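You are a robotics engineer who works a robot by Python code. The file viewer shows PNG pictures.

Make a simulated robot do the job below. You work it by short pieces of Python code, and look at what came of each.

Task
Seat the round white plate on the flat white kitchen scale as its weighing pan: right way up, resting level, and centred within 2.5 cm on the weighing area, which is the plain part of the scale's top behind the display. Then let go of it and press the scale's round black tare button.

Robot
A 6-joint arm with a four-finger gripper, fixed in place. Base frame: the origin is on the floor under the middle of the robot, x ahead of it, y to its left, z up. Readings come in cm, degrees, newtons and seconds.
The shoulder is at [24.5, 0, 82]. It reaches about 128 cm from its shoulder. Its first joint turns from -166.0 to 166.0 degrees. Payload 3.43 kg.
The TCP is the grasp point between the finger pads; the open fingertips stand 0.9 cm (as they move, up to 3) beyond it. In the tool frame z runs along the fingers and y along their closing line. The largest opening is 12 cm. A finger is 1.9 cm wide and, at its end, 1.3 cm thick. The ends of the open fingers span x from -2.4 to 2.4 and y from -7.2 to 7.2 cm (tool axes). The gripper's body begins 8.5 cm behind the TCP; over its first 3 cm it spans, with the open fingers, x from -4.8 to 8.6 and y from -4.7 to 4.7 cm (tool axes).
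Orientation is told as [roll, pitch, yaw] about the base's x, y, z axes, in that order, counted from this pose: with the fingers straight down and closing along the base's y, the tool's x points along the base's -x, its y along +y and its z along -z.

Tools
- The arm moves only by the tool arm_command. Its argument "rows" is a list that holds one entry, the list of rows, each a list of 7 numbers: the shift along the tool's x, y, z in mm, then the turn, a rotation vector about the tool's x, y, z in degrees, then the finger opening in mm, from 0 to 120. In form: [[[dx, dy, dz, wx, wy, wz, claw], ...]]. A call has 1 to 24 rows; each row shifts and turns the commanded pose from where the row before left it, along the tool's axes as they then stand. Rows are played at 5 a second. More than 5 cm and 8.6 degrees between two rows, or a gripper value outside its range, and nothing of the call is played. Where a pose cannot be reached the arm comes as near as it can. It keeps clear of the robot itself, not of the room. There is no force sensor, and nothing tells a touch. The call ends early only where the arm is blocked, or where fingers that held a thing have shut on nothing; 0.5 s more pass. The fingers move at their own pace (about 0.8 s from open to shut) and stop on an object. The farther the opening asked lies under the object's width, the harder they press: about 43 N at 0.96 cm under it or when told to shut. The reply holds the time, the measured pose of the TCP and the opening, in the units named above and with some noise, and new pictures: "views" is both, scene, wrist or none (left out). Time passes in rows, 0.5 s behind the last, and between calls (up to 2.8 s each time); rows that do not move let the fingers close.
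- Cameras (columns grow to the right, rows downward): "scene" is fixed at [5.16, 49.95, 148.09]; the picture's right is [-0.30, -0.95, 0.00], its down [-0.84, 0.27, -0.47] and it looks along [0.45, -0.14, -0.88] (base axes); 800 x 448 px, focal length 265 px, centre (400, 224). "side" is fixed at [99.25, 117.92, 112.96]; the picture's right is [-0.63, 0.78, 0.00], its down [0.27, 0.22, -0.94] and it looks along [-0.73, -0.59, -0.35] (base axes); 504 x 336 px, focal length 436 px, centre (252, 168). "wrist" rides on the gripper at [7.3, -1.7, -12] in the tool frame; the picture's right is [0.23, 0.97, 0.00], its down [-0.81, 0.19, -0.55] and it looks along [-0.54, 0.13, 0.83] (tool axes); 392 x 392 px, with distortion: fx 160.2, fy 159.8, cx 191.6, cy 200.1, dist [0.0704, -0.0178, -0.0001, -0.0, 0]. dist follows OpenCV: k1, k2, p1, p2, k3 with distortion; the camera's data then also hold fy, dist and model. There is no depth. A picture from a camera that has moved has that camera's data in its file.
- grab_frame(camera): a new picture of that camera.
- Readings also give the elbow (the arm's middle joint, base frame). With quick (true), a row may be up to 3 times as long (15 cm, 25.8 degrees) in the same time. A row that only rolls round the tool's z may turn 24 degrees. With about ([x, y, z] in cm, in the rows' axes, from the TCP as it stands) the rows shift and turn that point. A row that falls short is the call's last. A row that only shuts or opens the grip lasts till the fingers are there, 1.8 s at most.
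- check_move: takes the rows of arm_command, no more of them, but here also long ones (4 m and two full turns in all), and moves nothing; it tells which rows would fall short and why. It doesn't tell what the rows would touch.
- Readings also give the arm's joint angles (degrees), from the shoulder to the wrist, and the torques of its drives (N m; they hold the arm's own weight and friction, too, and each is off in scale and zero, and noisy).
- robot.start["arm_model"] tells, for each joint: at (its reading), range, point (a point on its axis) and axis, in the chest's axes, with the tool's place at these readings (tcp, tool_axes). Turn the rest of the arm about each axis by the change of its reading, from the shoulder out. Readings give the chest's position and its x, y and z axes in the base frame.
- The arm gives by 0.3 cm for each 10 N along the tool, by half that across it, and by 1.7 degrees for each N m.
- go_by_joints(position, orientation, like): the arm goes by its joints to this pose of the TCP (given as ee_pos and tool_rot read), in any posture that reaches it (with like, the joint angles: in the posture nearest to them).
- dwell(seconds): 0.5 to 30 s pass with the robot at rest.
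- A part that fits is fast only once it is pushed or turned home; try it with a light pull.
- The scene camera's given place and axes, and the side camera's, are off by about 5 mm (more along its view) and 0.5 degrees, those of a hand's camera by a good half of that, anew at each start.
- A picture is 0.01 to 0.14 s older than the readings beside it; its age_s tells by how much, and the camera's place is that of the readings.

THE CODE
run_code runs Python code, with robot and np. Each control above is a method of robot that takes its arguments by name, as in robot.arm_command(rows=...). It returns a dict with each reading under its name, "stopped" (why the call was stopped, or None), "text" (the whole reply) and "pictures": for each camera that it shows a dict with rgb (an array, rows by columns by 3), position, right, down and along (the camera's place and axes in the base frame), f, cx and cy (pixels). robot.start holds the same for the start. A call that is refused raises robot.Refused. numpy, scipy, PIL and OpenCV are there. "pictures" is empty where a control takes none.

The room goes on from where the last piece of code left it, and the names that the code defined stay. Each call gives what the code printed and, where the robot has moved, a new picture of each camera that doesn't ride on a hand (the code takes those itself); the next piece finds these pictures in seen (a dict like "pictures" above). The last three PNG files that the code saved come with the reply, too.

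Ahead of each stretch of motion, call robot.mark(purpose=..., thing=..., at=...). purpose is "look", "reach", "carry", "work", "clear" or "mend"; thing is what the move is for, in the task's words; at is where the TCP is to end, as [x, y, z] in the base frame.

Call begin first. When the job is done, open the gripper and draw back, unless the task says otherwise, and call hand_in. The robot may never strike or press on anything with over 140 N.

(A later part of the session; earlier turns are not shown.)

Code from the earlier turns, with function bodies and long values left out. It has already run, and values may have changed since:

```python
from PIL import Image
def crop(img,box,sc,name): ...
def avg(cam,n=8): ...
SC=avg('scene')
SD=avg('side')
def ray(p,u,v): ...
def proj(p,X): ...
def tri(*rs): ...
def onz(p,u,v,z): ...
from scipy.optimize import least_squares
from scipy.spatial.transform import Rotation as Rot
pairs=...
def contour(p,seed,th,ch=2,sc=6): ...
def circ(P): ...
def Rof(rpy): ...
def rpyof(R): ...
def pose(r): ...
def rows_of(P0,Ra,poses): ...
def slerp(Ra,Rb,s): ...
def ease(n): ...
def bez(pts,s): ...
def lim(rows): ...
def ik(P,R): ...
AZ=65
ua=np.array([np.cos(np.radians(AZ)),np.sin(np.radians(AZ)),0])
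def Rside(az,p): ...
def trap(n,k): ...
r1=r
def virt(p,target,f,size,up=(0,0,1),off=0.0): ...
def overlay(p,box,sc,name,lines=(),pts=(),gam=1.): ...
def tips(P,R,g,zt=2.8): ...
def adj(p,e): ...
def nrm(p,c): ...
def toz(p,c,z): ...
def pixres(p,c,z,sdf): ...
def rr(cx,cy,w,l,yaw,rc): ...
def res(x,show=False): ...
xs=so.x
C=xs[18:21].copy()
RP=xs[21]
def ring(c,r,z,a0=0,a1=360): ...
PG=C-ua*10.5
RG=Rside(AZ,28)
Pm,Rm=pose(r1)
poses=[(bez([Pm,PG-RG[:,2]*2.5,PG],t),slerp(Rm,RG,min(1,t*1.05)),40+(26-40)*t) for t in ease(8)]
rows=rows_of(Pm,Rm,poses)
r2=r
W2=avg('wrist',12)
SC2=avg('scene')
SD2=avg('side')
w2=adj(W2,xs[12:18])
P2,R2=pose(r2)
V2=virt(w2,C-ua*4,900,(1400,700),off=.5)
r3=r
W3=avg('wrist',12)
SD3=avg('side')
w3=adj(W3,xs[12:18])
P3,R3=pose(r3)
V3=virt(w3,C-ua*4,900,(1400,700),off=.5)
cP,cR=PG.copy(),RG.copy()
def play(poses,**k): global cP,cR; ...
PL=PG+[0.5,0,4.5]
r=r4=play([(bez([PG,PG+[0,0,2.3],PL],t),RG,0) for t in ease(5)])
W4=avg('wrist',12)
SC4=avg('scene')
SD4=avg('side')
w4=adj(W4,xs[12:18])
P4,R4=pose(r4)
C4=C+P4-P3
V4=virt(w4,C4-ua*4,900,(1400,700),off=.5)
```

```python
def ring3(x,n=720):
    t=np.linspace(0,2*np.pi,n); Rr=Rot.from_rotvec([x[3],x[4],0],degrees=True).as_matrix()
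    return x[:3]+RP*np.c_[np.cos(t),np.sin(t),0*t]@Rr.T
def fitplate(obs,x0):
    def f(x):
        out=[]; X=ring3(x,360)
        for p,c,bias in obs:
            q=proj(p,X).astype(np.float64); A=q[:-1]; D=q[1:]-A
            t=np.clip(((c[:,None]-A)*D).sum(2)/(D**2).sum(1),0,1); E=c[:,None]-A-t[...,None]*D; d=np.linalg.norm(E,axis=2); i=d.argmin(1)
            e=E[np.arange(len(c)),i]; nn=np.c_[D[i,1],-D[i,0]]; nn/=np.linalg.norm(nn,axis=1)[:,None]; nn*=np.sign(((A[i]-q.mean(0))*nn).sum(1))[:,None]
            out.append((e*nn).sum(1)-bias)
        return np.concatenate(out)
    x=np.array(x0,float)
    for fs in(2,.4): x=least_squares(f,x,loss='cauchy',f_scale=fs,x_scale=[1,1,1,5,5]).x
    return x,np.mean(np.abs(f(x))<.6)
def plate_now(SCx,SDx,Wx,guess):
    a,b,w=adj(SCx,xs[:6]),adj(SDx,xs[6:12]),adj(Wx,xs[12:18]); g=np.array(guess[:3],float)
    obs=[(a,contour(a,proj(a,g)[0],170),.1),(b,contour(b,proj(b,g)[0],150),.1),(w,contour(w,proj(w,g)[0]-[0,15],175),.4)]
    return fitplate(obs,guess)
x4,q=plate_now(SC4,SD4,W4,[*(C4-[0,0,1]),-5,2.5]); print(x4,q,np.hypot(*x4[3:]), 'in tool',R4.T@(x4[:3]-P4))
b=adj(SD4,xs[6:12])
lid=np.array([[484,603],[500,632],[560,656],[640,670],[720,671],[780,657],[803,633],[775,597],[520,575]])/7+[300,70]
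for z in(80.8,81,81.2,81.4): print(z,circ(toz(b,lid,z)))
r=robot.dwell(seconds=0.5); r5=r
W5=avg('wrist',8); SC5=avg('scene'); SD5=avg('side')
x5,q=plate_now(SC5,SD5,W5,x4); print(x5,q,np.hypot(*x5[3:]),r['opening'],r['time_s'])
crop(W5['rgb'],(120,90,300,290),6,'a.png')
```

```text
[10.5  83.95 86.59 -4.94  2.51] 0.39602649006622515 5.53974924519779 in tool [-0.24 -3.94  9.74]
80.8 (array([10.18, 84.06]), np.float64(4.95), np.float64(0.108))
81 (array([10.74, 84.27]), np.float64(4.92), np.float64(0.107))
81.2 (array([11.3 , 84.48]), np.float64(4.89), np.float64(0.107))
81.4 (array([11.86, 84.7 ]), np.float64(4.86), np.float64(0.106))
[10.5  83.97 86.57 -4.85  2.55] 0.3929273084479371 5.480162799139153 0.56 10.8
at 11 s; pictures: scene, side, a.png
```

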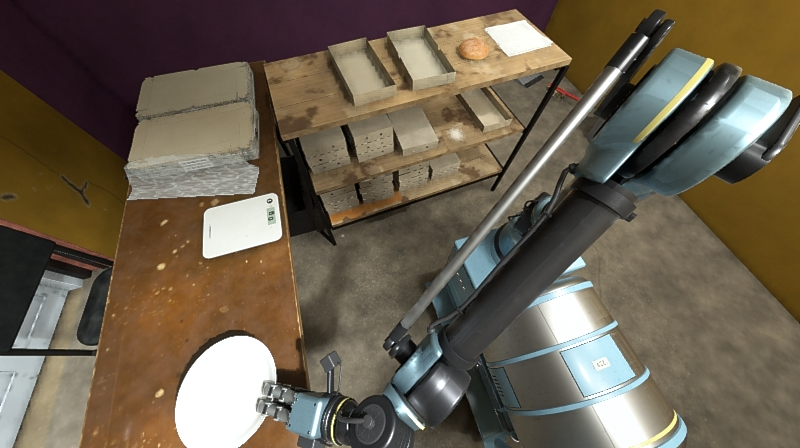

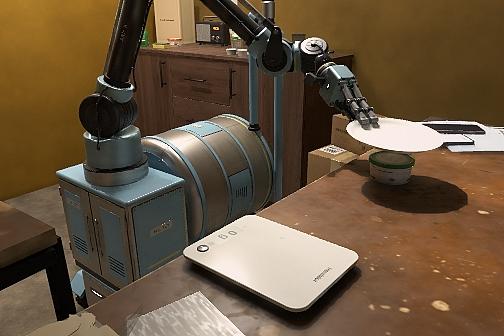

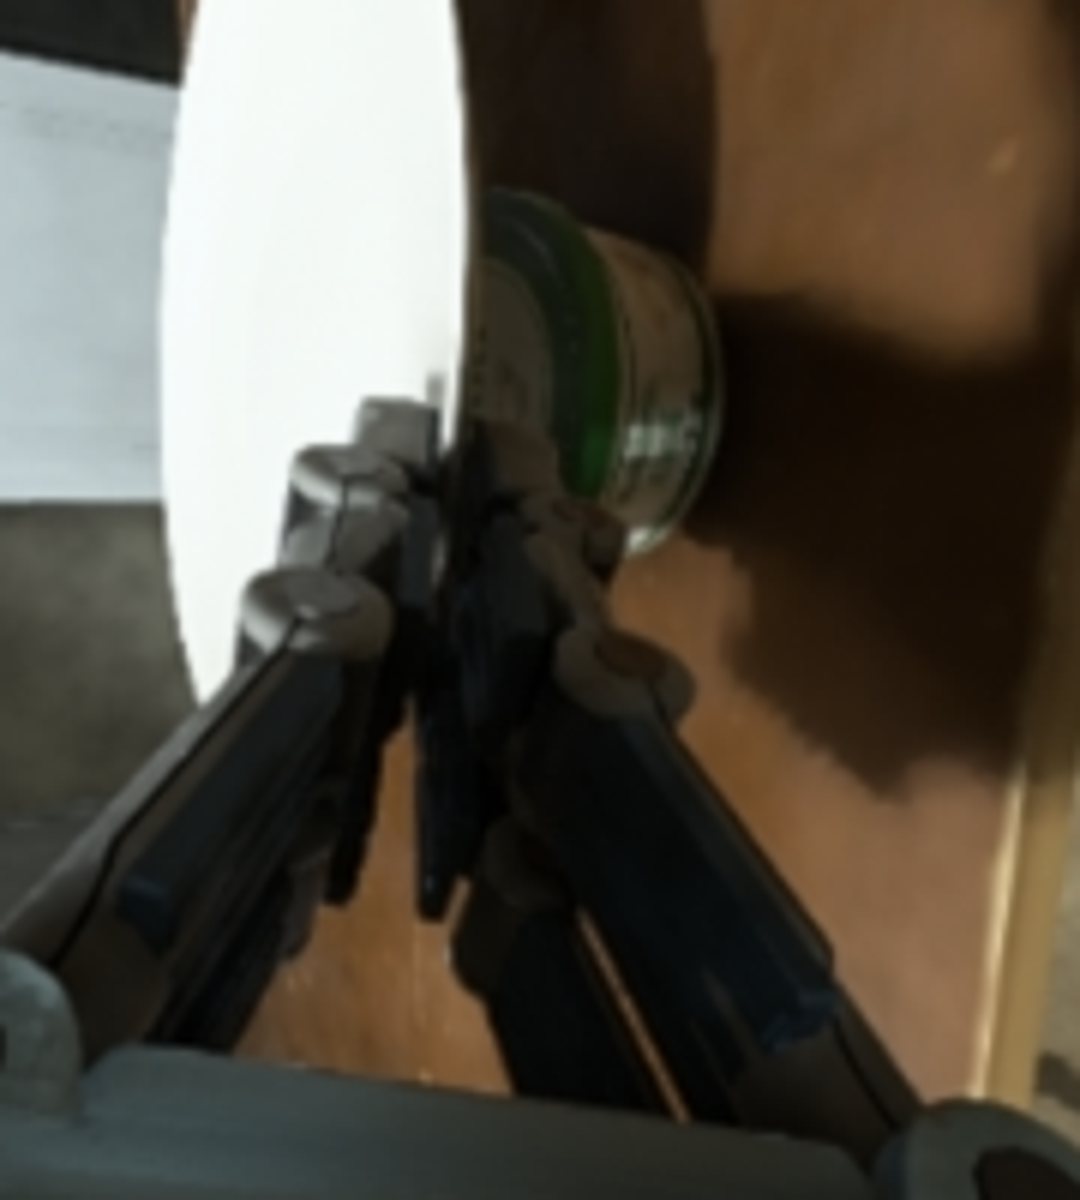

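```python
a=adj(SC,xs[:6])
disp=toz(a,np.array([[692,228],[752,215],[769,348],[705,361]])/8+180,77.72); print('display',disp)
print('stack foot',toz(a,np.array([[253.5,194],[200,196],[130,200]]),76))
ct=RG.T@(x5[:3]-cP)   # plate centre in commanded tool frame
C0=cP+cR@ct; CH=np.array([53.6,86.2,82.2])
poses=[]
for t in ease(20):
    R=Rside(AZ*(1-min(1,t*1.02)),28-5*min(1,t*2.5)); c=bez([C0,C0+[12,0,2],CH+[-7,0,5.5],CH],t); poses.append((c-R@ct,R,0))
print(poses[-1][0]); ck=robot.check_move(rows=[rows_of(cP,cR,poses)]); print(ck['text'])
if ck['text'].startswith('every row is in reach'):
    robot.mark(purpose='carry',thing='round white plate',at=poses[-1][0].round(1).tolist())
    r=r6=play(poses)
    W6=avg('wrist',12); SC6=avg('scene'); SD6=avg('side')
    x6,q=plate_now(SC6,SD6,W6,[*CH,0,0]); print(x6,q)
    def rect(z=None):
        cx,cy,w,l,yaw,rc=xs[22:28]; z=z or xs[28]; L=[]
        for (sx,sy),a0 in zip(((1,1),(-1,1),(-1,-1),(1,-1)),(0,90,180,270)): L.append(ring([cx+sx*(w/2-rc),cy+sy*(l/2-rc)],rc,z,a0,a0+90))
        L=np.vstack(L+[L[0][:1]]); return np.vstack([np.linspace(p,q,max(2,int(np.linalg.norm(p-q)*3))) for p,q in zip(L,L[1:])])
    BT=xs[31:34]
    overlay(adj(W6,xs[12:18]),(0,0,392,392),3,'a.png',[ring3(x6),rect()],[BT],gam=.7)
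    overlay(adj(SD6,xs[6:12]),(160,130,400,330),5,'b.png',[ring3(x6),rect()],[BT],gam=.8)
```

```text
display [[57.25 76.43 77.72]
 [57.15 74.18 77.72]
 [51.06 74.12 77.72]
 [51.22 76.44 77.72]]
stack foot [[ 65.39  80.65  76.  ]
 [ 69.8   97.15  76.  ]
 [ 74.94 118.43  76.  ]]
[43.   86.19 82.51]
every row is in reach
(np.float64(36.0), np.float64(5.2))
time_s: 15.8
ee_pos: [43.11, 86.24, 82.41]
tool_rot: [-67.1, 0.0, 90.2]
opening: 0.56
joint angles: [-93.3, 49.7, 0.0, 119.8, -67.8, 92.9, 1.3]
joint torques: [-0.42, -42.61, 0.36, -19.3, -2.96, 0.13, -0.02] None
[53.59 86.29 82.28  0.36  0.29] 0.4378145219266715
at 16 s; pictures: scene, side, a.png, b.png
```

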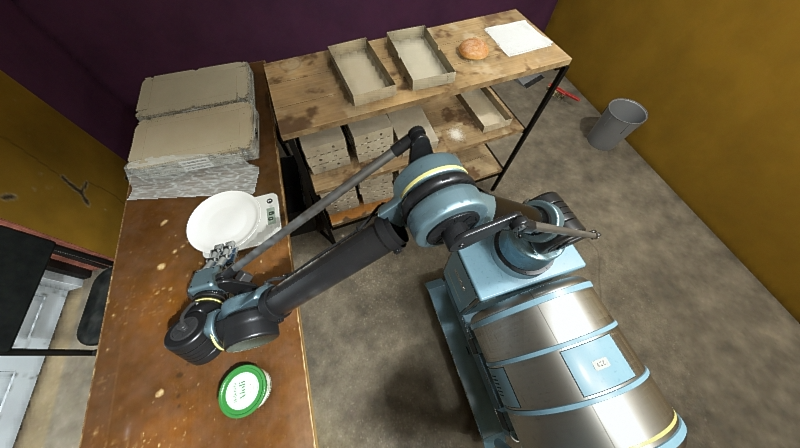

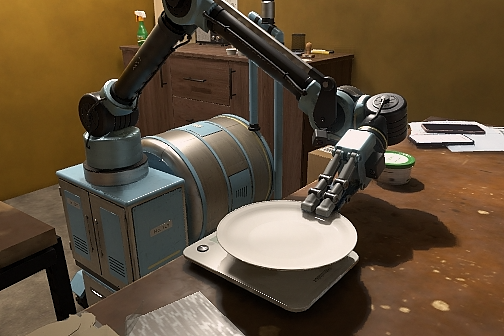

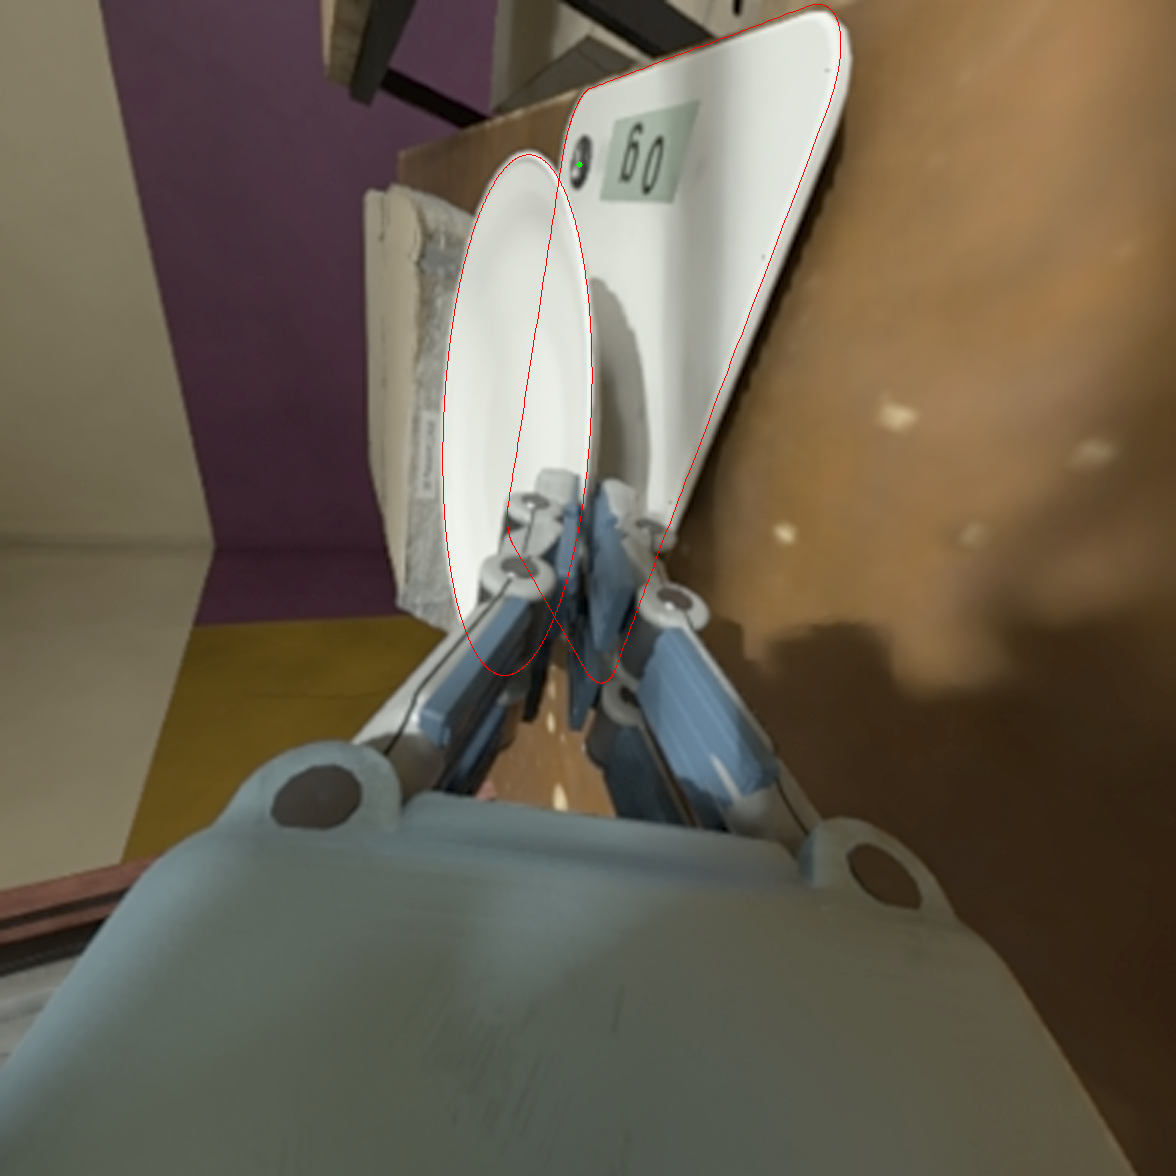

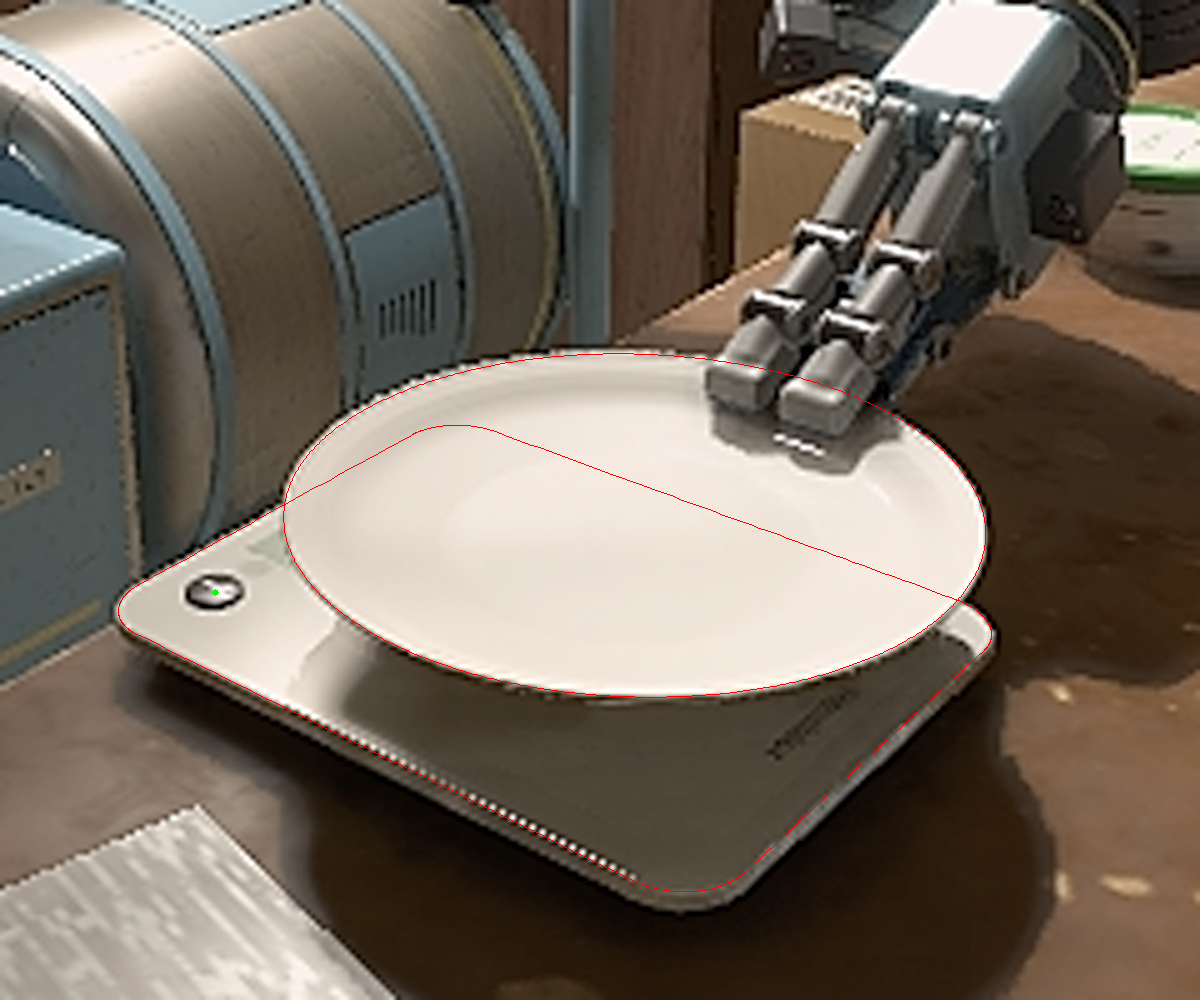

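```python
PA=cP.copy(); PD=PA+[0.05,-0.15,-2.55]
robot.mark(purpose='carry',thing='round white plate',at=PD.round(1).tolist())
r=r7=play([(PA+(PD-PA)*t,cR,0) for t in (0.1,0.33,0.58,0.78,0.91,0.97,1)])
W7=avg('wrist',12); SC7=avg('scene'); SD7=avg('side')
C7=x6[:3]+np.array(r7['ee_pos'])-r6['ee_pos']; print(C7)
V7=virt(adj(W7,xs[12:18]),[51,81,78.5],750,(1400,700),off=.5)
overlay(V7,(0,0,1400,700),1,'a.png',[],[],gam=1)
overlay(adj(SD7,xs[6:12]),(160,130,400,330),5,'b.png',[ring3(np.r_[C7,0,0])],[],gam=.8)
```

```text
(np.float64(6.4), np.float64(0.0))
time_s: 17.3
ee_pos: [43.2, 86.05, 80.0]
tool_rot: [-67.2, 0.0, 90.2]
opening: 0.56
joint angles: [-93.3, 51.1, 0.0, 122.2, -67.9, 92.9, 1.2]
joint torques: [-1.27, -43.43, 0.13, -18.93, -3.01, 0.18, 0.0] None
[53.68 86.1  79.87]
at 17 s; pictures: scene, side, a.png, b.png
```

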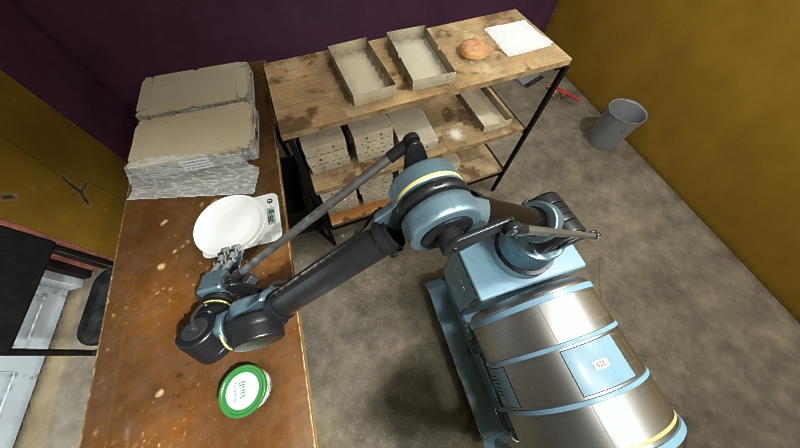

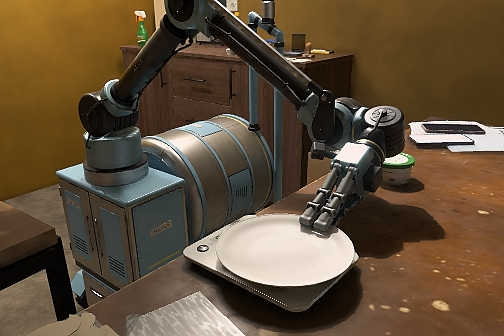

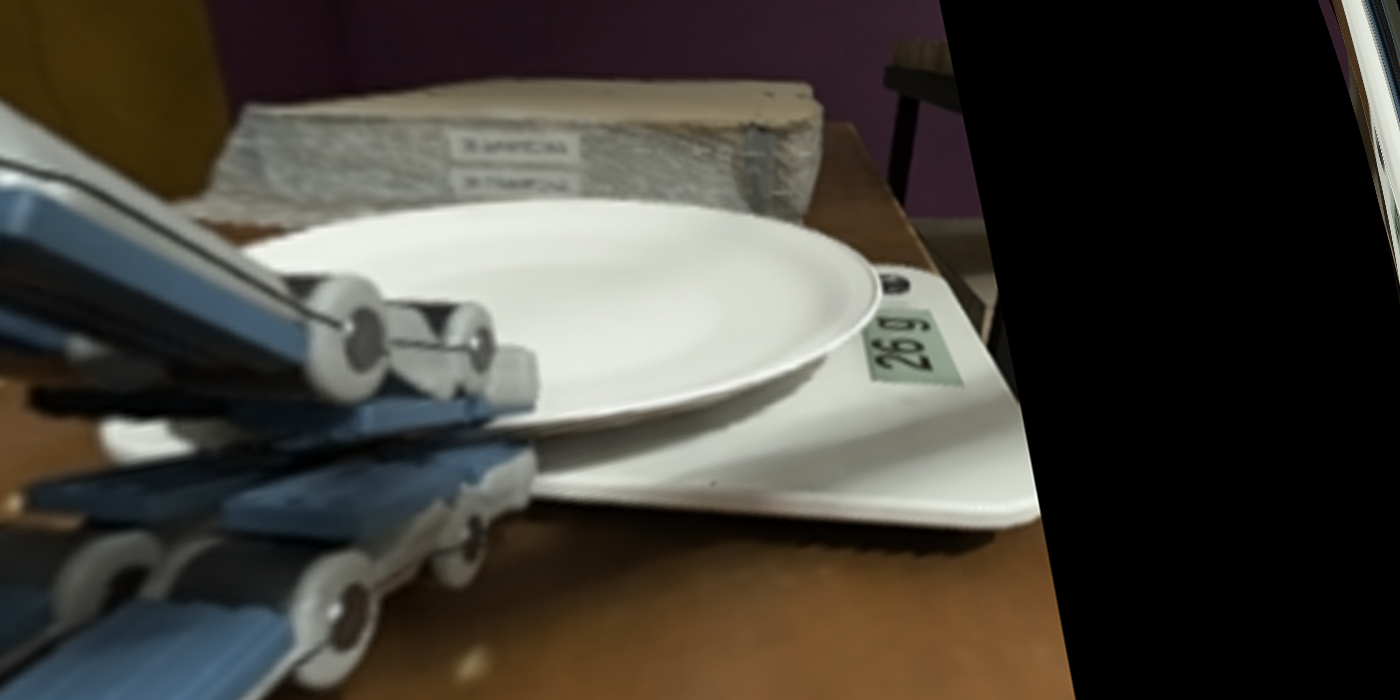

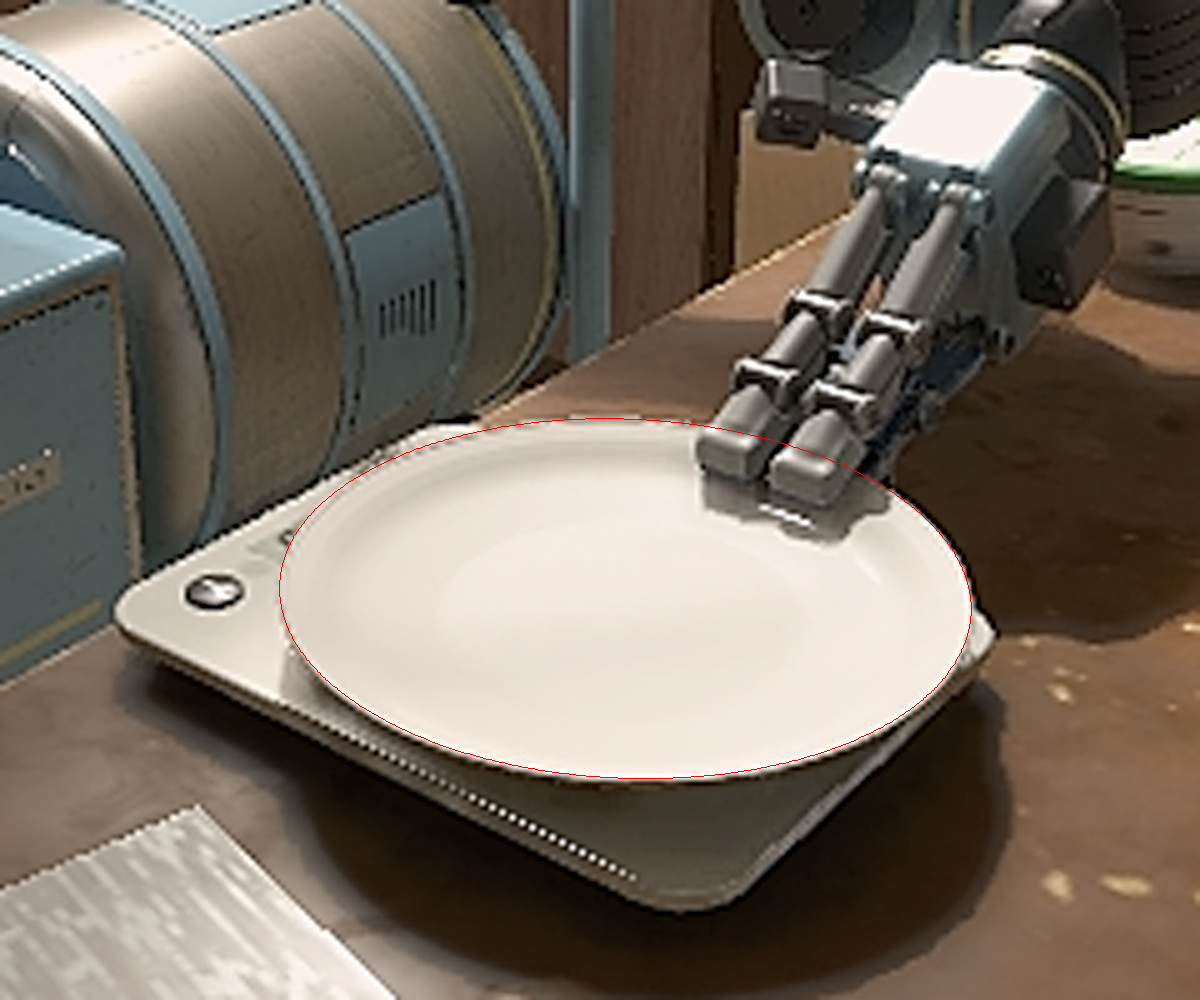

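```python
PA=cP.copy(); PW=PA-cR[:,2]*4.0+[0,0,-0.1]
robot.mark(purpose='clear',thing='round white plate',at=PW.round(1).tolist())
r=r8=play([(PA,cR,19)]+[(PA+(PW-PA)*t,cR,19) for t in ease(5)])
W8=avg('wrist',12); SC8=avg('scene'); SD8=avg('side')
V8=virt(adj(W8,xs[12:18]),[51,81,78.5],850,(1200,700),off=.5)
P8,R8=pose(r8)
overlay(V8,(0,0,1200,700),1,'a.png',[ring3(np.r_[C7,0,0])],[],gam=1)
overlay(adj(SD8,xs[6:12]),(160,130,400,330),5,'b.png',[ring3(np.r_[C7,0,0])]+tips(P8,R8,r['opening'],2.7),[],gam=.8)
```

```text
(np.float64(12.2), np.float64(0.0))
time_s: 19.1
ee_pos: [39.6, 86.2, 81.43]
tool_rot: [-67.0, 0.0, 90.3]
opening: 1.88
joint angles: [-95.7, 50.5, 0.0, 120.7, -67.8, 95.1, 2.1]
joint torques: [-0.25, -41.93, 0.57, -17.52, -2.07, 0.19, 0.03] None
at 19 s; pictures: scene, side, a.png, b.png
```

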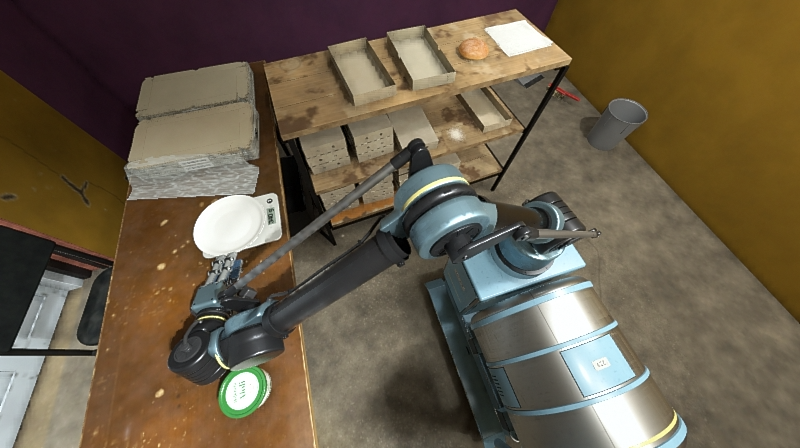

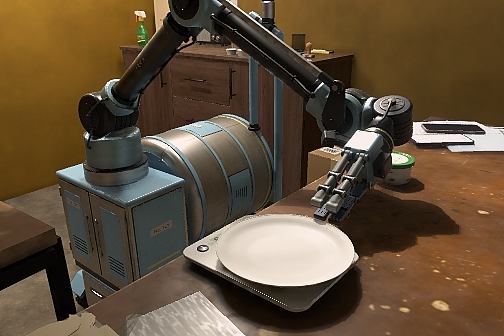

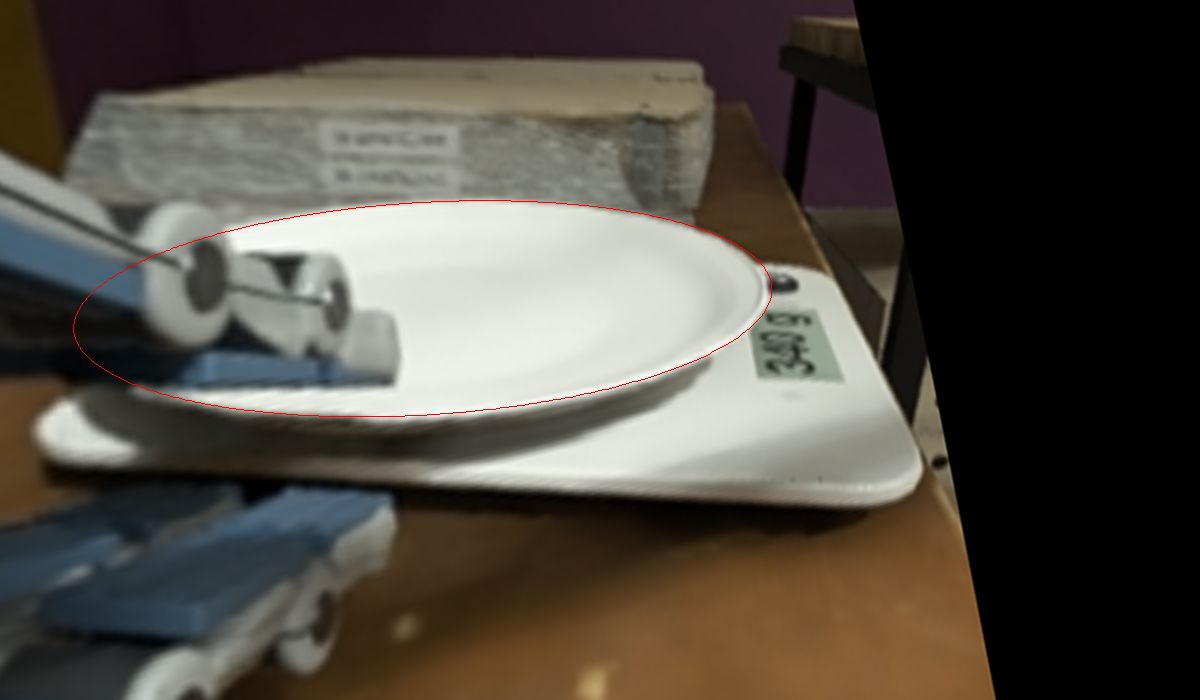

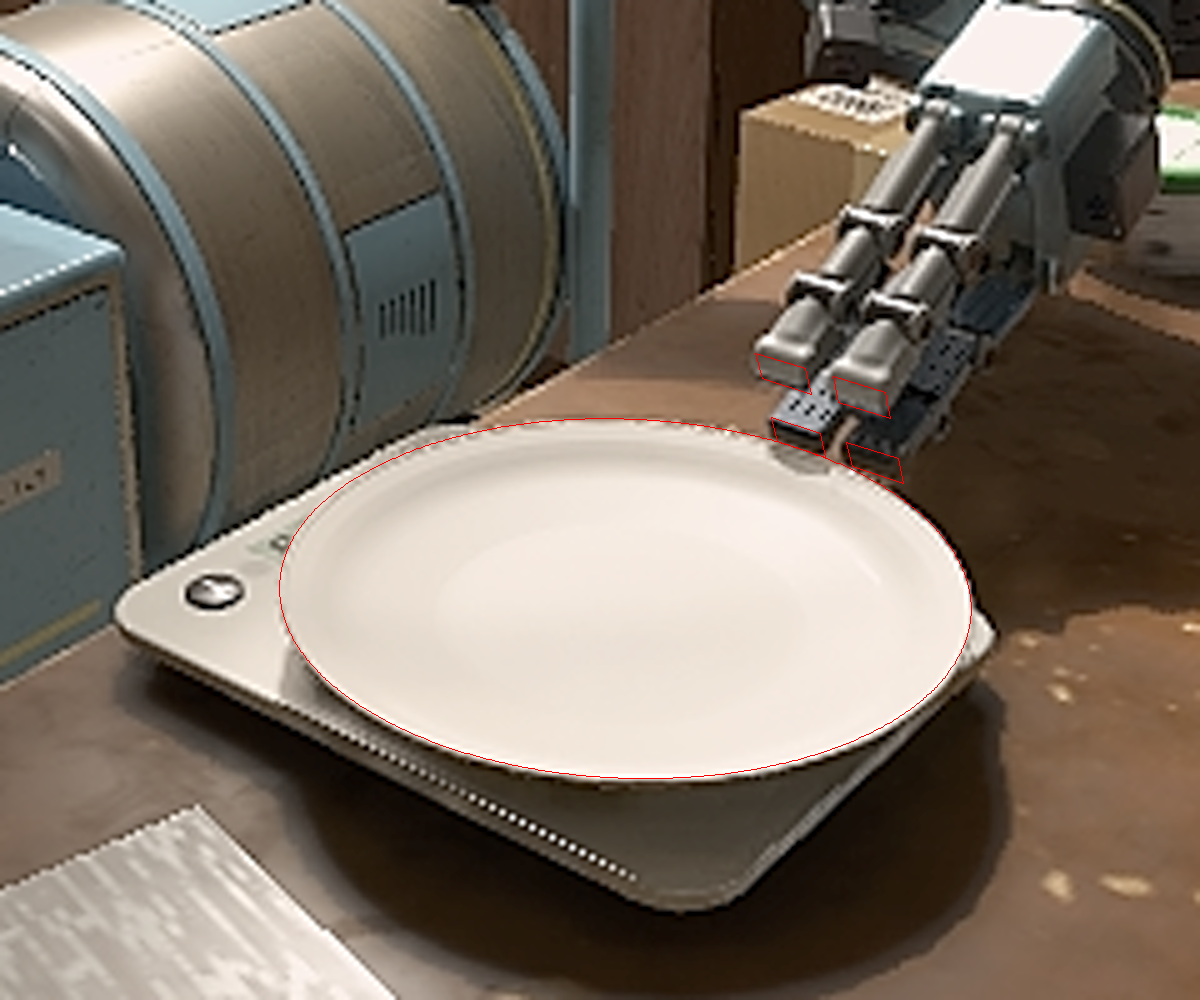

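```python
a,b,w6=adj(SC,xs[:6]),adj(SD,xs[6:12]),adj(W6,xs[12:18])
BT,e=tri(ray(a,*pairs['button'][0]),ray(b,*pairs['button'][1]),ray(w6,580.5/3,163/3)); print(BT,e)
print('dia',np.linalg.norm(np.diff(toz(b,np.array([[161,293],[236,287]])/6+[170,200],BT[2]),axis=0)))
x8,q=plate_now(SC8,SD8,W8,[*C7,0,0]); print('plate',x8,q)
azp=25; hp=np.array([np.cos(np.radians(azp)),np.sin(np.radians(azp)),0])
RB=Rot.from_rotvec(-hp*13,degrees=True).as_matrix()@Rside(azp,72); print(RB,rpyof(RB))
kt=np.array([-2.15,1.0,2.6])  # pressing corner in the tool frame
PH=BT+[0,0,1.6]-RB@kt
def handpts(g):
    L=[]
    for z,y,x in((2.8,1.3,2.4),(1.5,1.4,2.4),(0.3,2.0,2.6),(-1.5,1.8,2.4),(-3,2.6,2.6),(-5.5,3,2.5),(-8.5,4.7,4.8),(-15,4.7,5.5)):
        for xx in np.linspace(-x,x,7):
            for yy in np.linspace(-y-g/2,y+g/2,7): L.append([xx,yy,z])
    return np.array(L+[[10,-4,-10],[10,1,-10]])
PA,RA=cP.copy(),cR.copy(); poses=[]
for t in ease(16):
    poses.append((bez([PA,PA+[-1,-1.5,9.5],PH+[-4,-1.5,7.5],PH],t),slerp(RA,RB,min(1,t*1.06)),19 if t<.3 else 0))
for P,R,g in poses:
    X=P+handpts(g/10)@R.T; rad=np.linalg.norm(X[:,:2]-C7[:2],axis=1)
    dp=np.hypot(np.maximum(rad-10,0),np.maximum(X[:,2]-79.9,0)).min()
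    ds=np.linalg.norm(np.maximum(np.c_[65-X[:,0],77.5-X[:,1],X[:,2]-88],0),axis=1).min()
    print(P,round(dp,1),round(ds,1),X[:,2].min().round(1))
print(lim(rows_of(cP,cR,poses)),robot.check_move(rows=[rows_of(cP,cR,poses)])['text'])
Vb=virt(w6,BT,6000,(900,600),off=.5); Image.fromarray(Vb['rgb']).save('a.png')
```

```text
[59.62 75.19 77.86] [0.05, 0.01, 0.05]
dia 1.9009456918611845
plate [53.74 85.95 79.76  0.47  0.35] 0.29686304514154555
[[ 0.41 -0.83  0.37]
 [-0.88 -0.46 -0.06]
 [ 0.22 -0.3  -0.93]] [-18.  13. 115.]
[39.35 86.   81.69] 1.9 22.2 78.5
[39.34 85.83 82.46] 2.2 22.1 79.2
[39.5  85.45 83.6 ] 2.6 21.9 80.2
[40.05 84.78 84.94] 2.9 21.3 81.5
[41.16 83.73 86.27] 3.2 20.1 82.6
[42.91 82.33 87.39] 4.5 18.8 84.4
[45.25 80.65 88.13] 5.1 16.5 85.0
[48.   78.86 88.41] 5.2 13.7 85.1
[50.89 77.15 88.21] 4.9 11.0 84.8
[53.64 75.71 87.57] 4.2 8.8 84.1
[56.   74.67 86.62] 3.2 7.0 83.1
[57.82 74.06 85.51] 2.3 5.7 82.0
[59.09 73.81 84.41] 2.0 4.7 80.9
[59.86 73.81 83.48] 2.1 4.1 80.0
[60.26 73.88 82.87] 2.0 3.7 79.3
[60.38 73.92 82.66] 2.0 3.6 79.1
(np.float64(33.7), np.float64(5.5)) every row is in reach
at 19 s; pictures: scene, side, a.png
```

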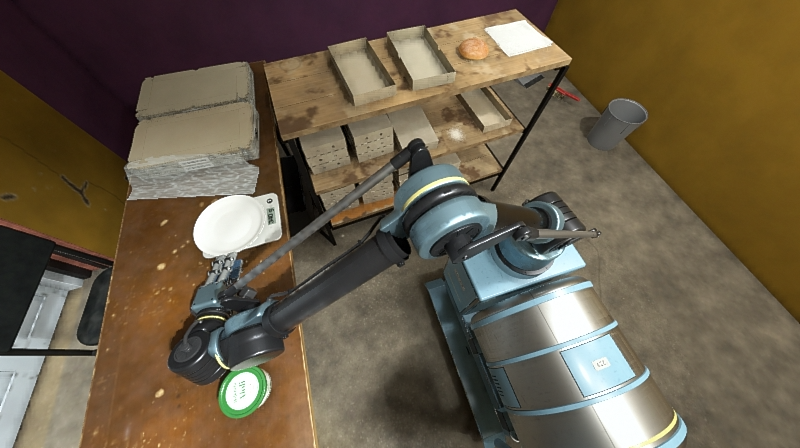

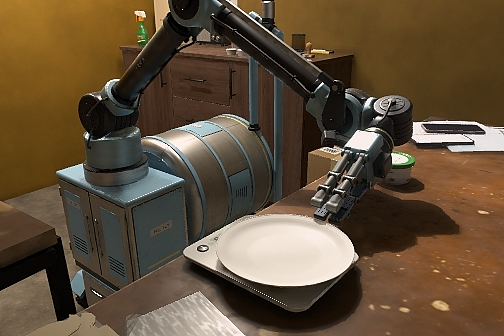

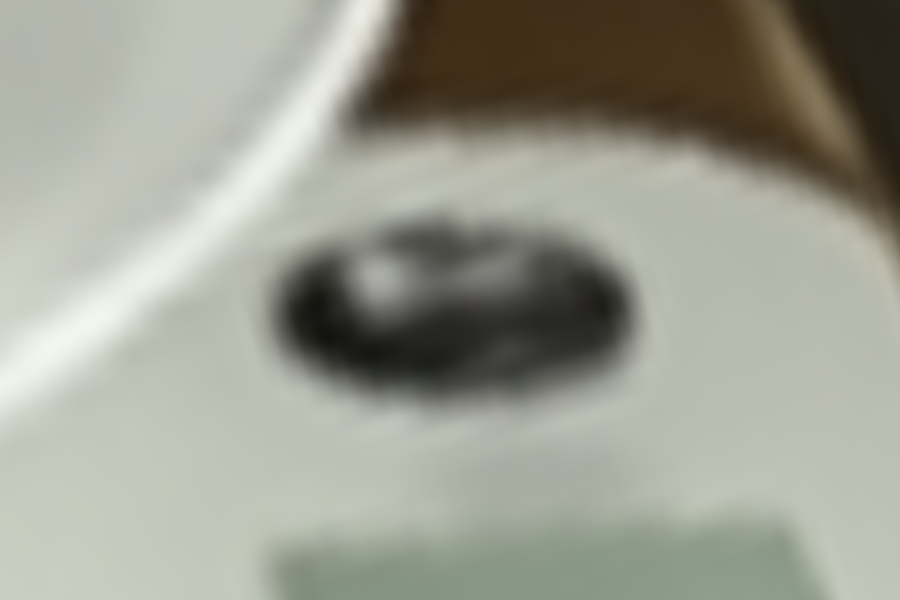

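```python
robot.mark(purpose='reach',thing='round black tare button',at=PH.round(1).tolist())
r=r9=play(poses)
W9=avg('wrist',12); SC9=avg('scene'); SD9=avg('side'); P9,R9=pose(r9)
K=P9+R9@kt; print(K)
overlay(adj(W9,xs[12:18]),(90,80,330,280),5,'a.png',tips(P9,R9,r['opening'],2.6),[K,BT],gam=.8)
overlay(adj(SD9,xs[6:12]),(160,195,260,275),12,'b.png',tips(P9,R9,r['opening'],2.6),[K,BT],gam=.7)
overlay(adj(SC9,xs[:6]),(230,160,310,240),10,'c.png',tips(P9,R9,r['opening'],2.6),[K,BT],gam=.8)
```

```text
(np.float64(33.7), np.float64(5.5))
time_s: 22.7
ee_pos: [60.51, 73.89, 82.73]
tool_rot: [-17.9, 12.9, 115.1]
opening: 0.0
joint angles: [-71.2, 35.3, 0.0, 112.4, -22.4, 86.3, -45.2]
joint torques: [-0.87, -36.53, -0.06, -18.95, -0.85, -0.08, 0.05] None
[59.75 75.16 79.54]
at 23 s; pictures: scene, side, a.png, b.png, c.png
```

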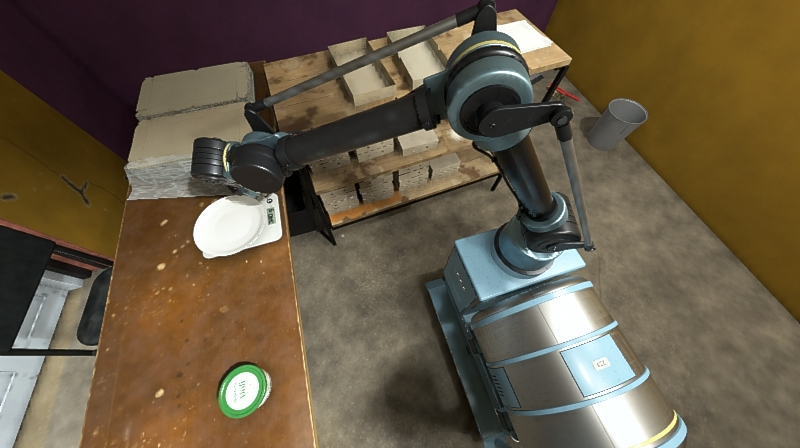

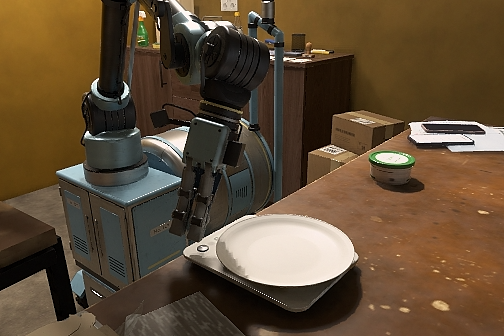

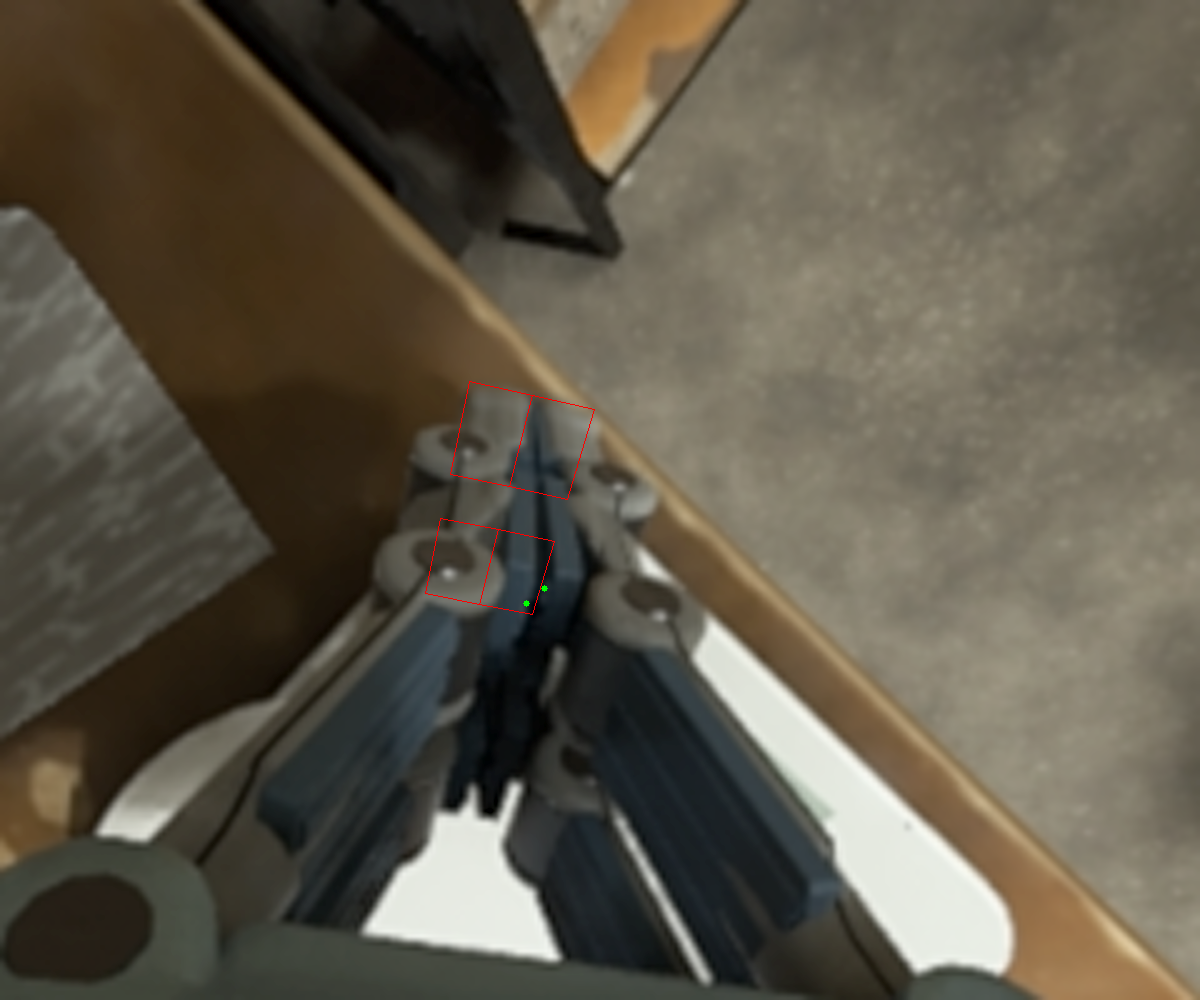

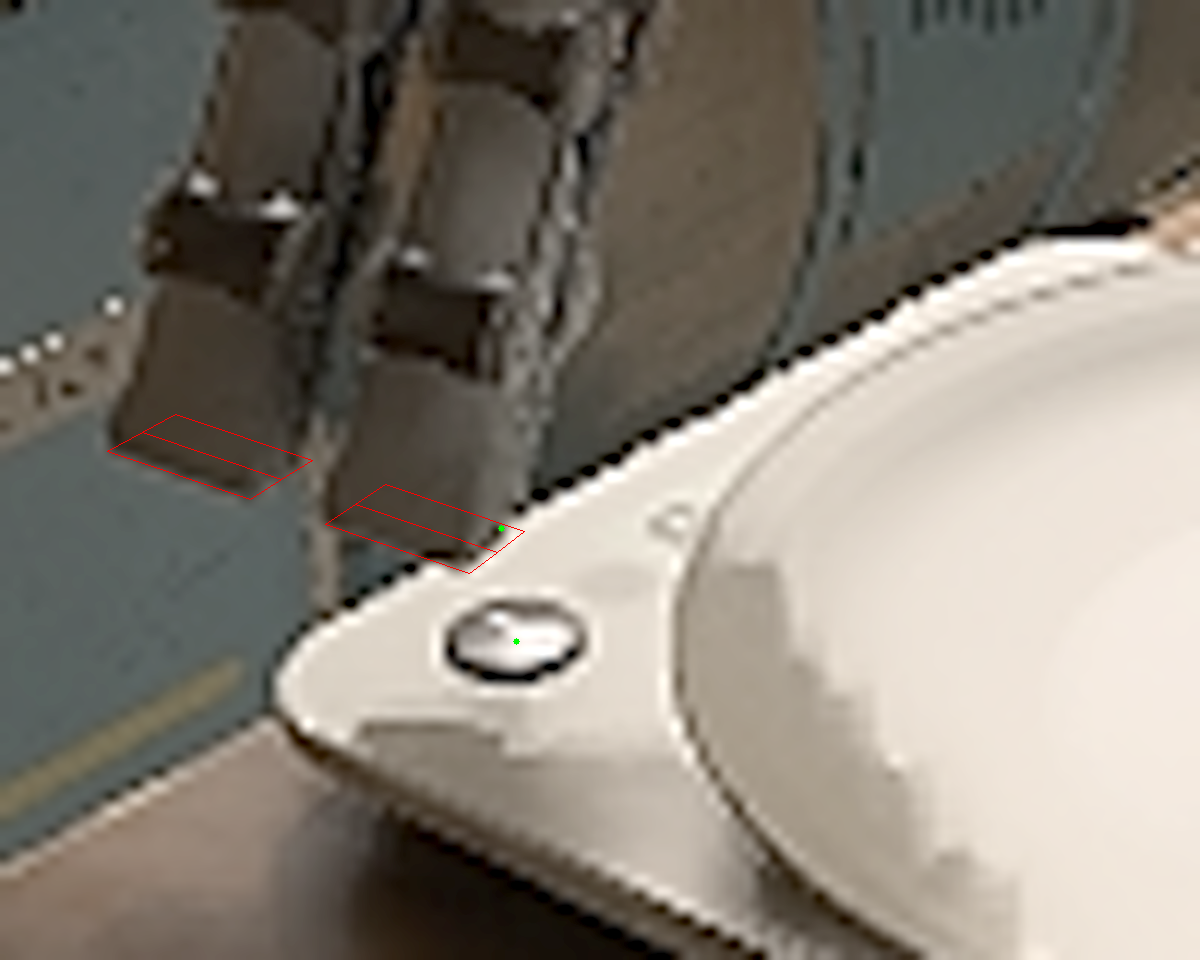

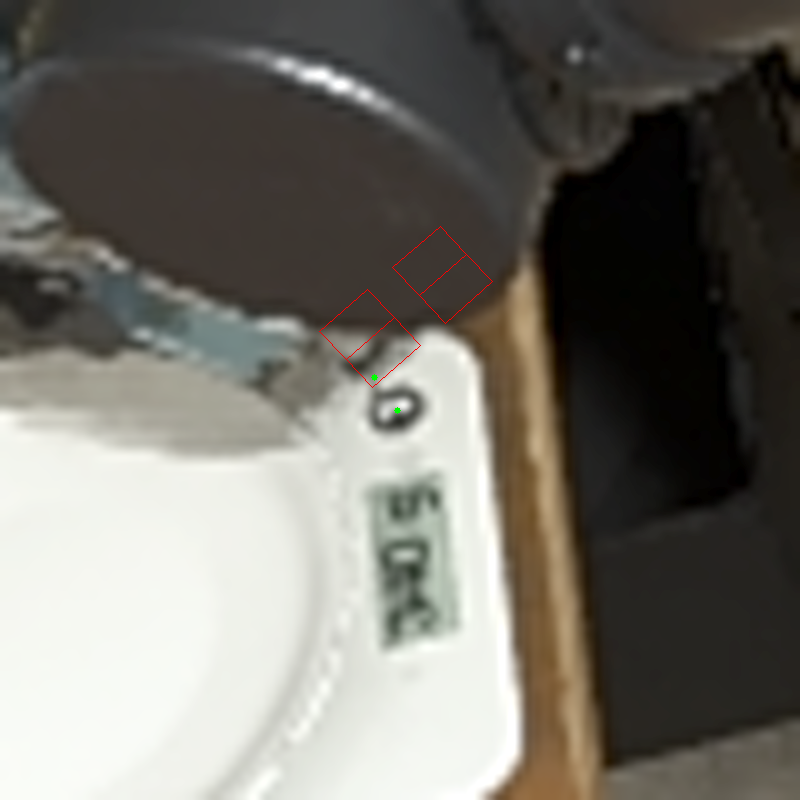

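```python
PA=cP.copy(); PP=PA+[-0.22,0.1,-1.98]
robot.mark(purpose='work',thing='round black tare button',at=PP.round(1).tolist())
r=r10=play([(PA+(PP-PA)*[min(1,t*1.6),min(1,t*1.6),t],cR,0) for t in (0.17,0.48,0.74,0.9,1)])
SC10=avg('scene'); SD10=avg('side'); P10,R10=pose(r10)
K=P10+R10@kt; print(K,cP)
overlay(adj(SD10,xs[6:12]),(160,195,260,275),10,'b.png',[],[],gam=.7)
overlay(adj(SC10,xs[:6]),(230,160,310,240),10,'c.png',[],[],gam=.8)
```

```text
(np.float64(6.3), np.float64(0.0))
time_s: 24.0
ee_pos: [60.37, 74.11, 80.98]
tool_rot: [-18.2, 12.6, 115.1]
opening: 0.0
joint angles: [-71.4, 36.0, 0.0, 114.2, -22.4, 86.1, -44.9]
joint torques: [-1.49, -35.43, 0.35, -14.01, 0.39, 0.81, -0.08] None
[59.61 75.4  77.8 ] [60.16 74.02 80.68]
at 24 s; pictures: scene, side, b.png, c.png
```

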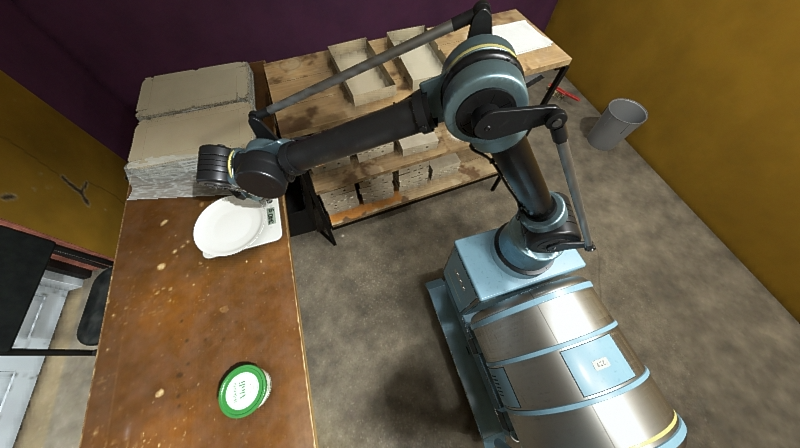

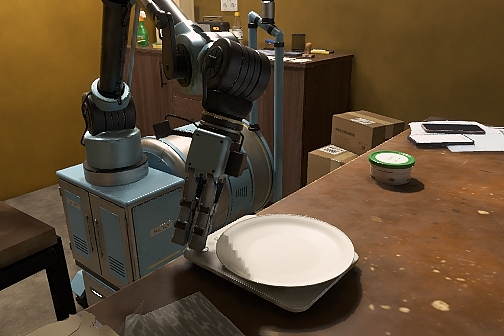

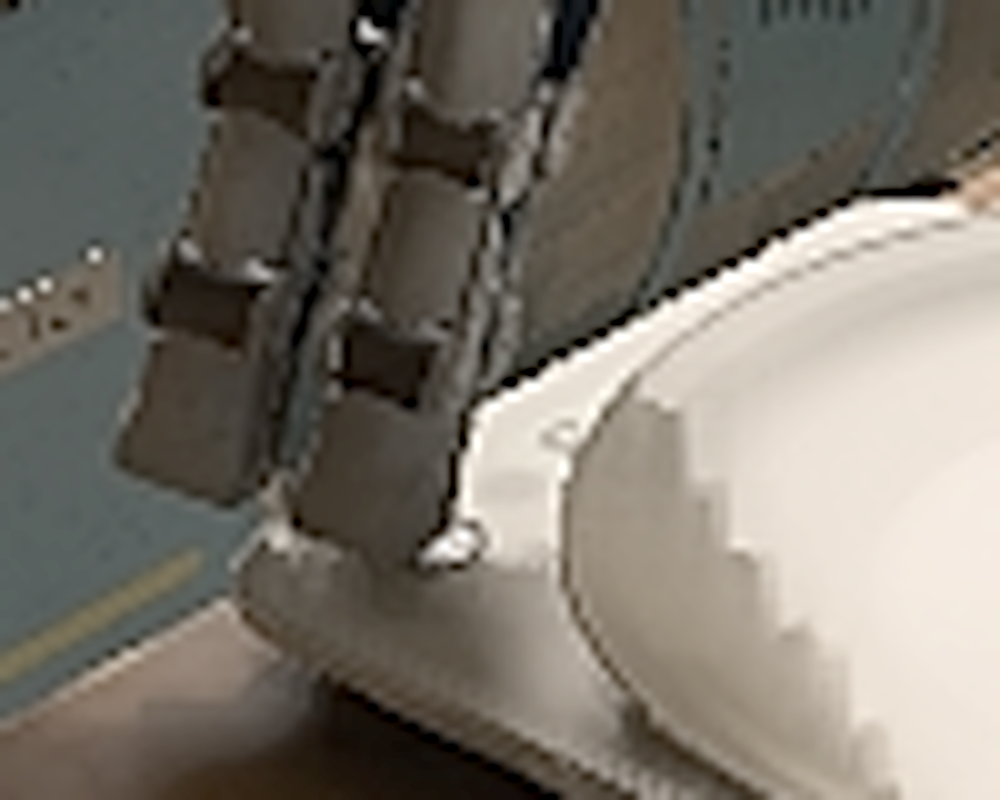

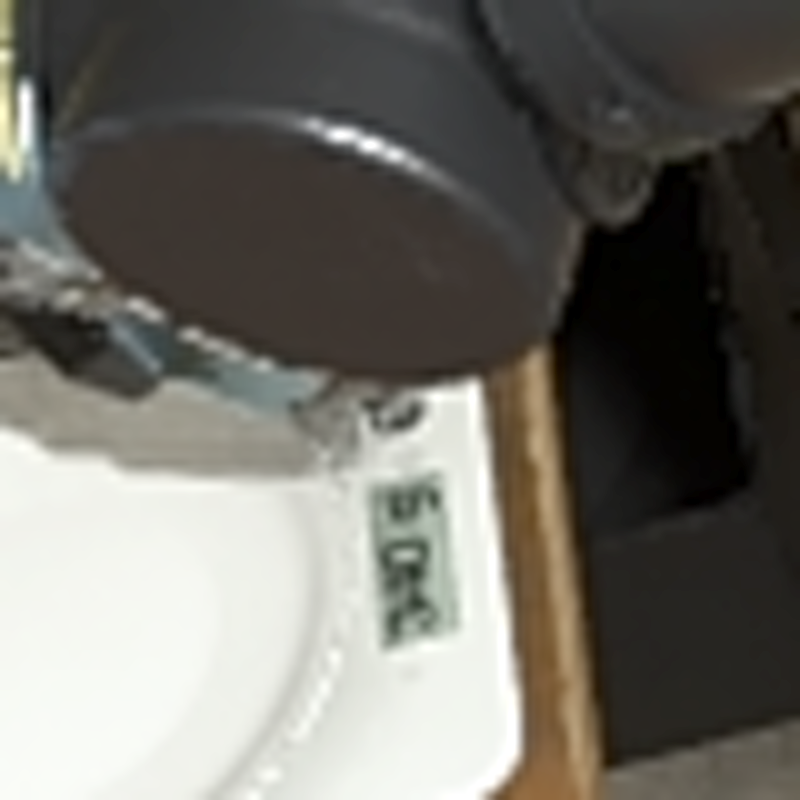

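```python
PA=cP.copy(); PU=PA+[0,-0.3,3.5]
robot.mark(purpose='clear',thing='round black tare button',at=PU.round(1).tolist())
r=r11=play([(bez([PA,PA+[0,0,1.8],PU],t),cR,0) for t in ease(4)])
SC11=avg('scene'); SD11=avg('side')
overlay(adj(SC11,xs[:6]),(180,160,310,270),8,'c.png',[],[],gam=1)
```

```text
(np.float64(12.5), np.float64(0.0))
time_s: 25.3
ee_pos: [60.26, 73.81, 84.2]
tool_rot: [-17.9, 12.9, 115.1]
opening: 0.0
joint angles: [-71.4, 34.4, 0.0, 110.8, -22.4, 86.4, -45.0]
joint torques: [-1.3, -36.98, 0.13, -18.77, -0.86, -0.03, 0.05] None
at 25 s; pictures: scene, side, c.png
```

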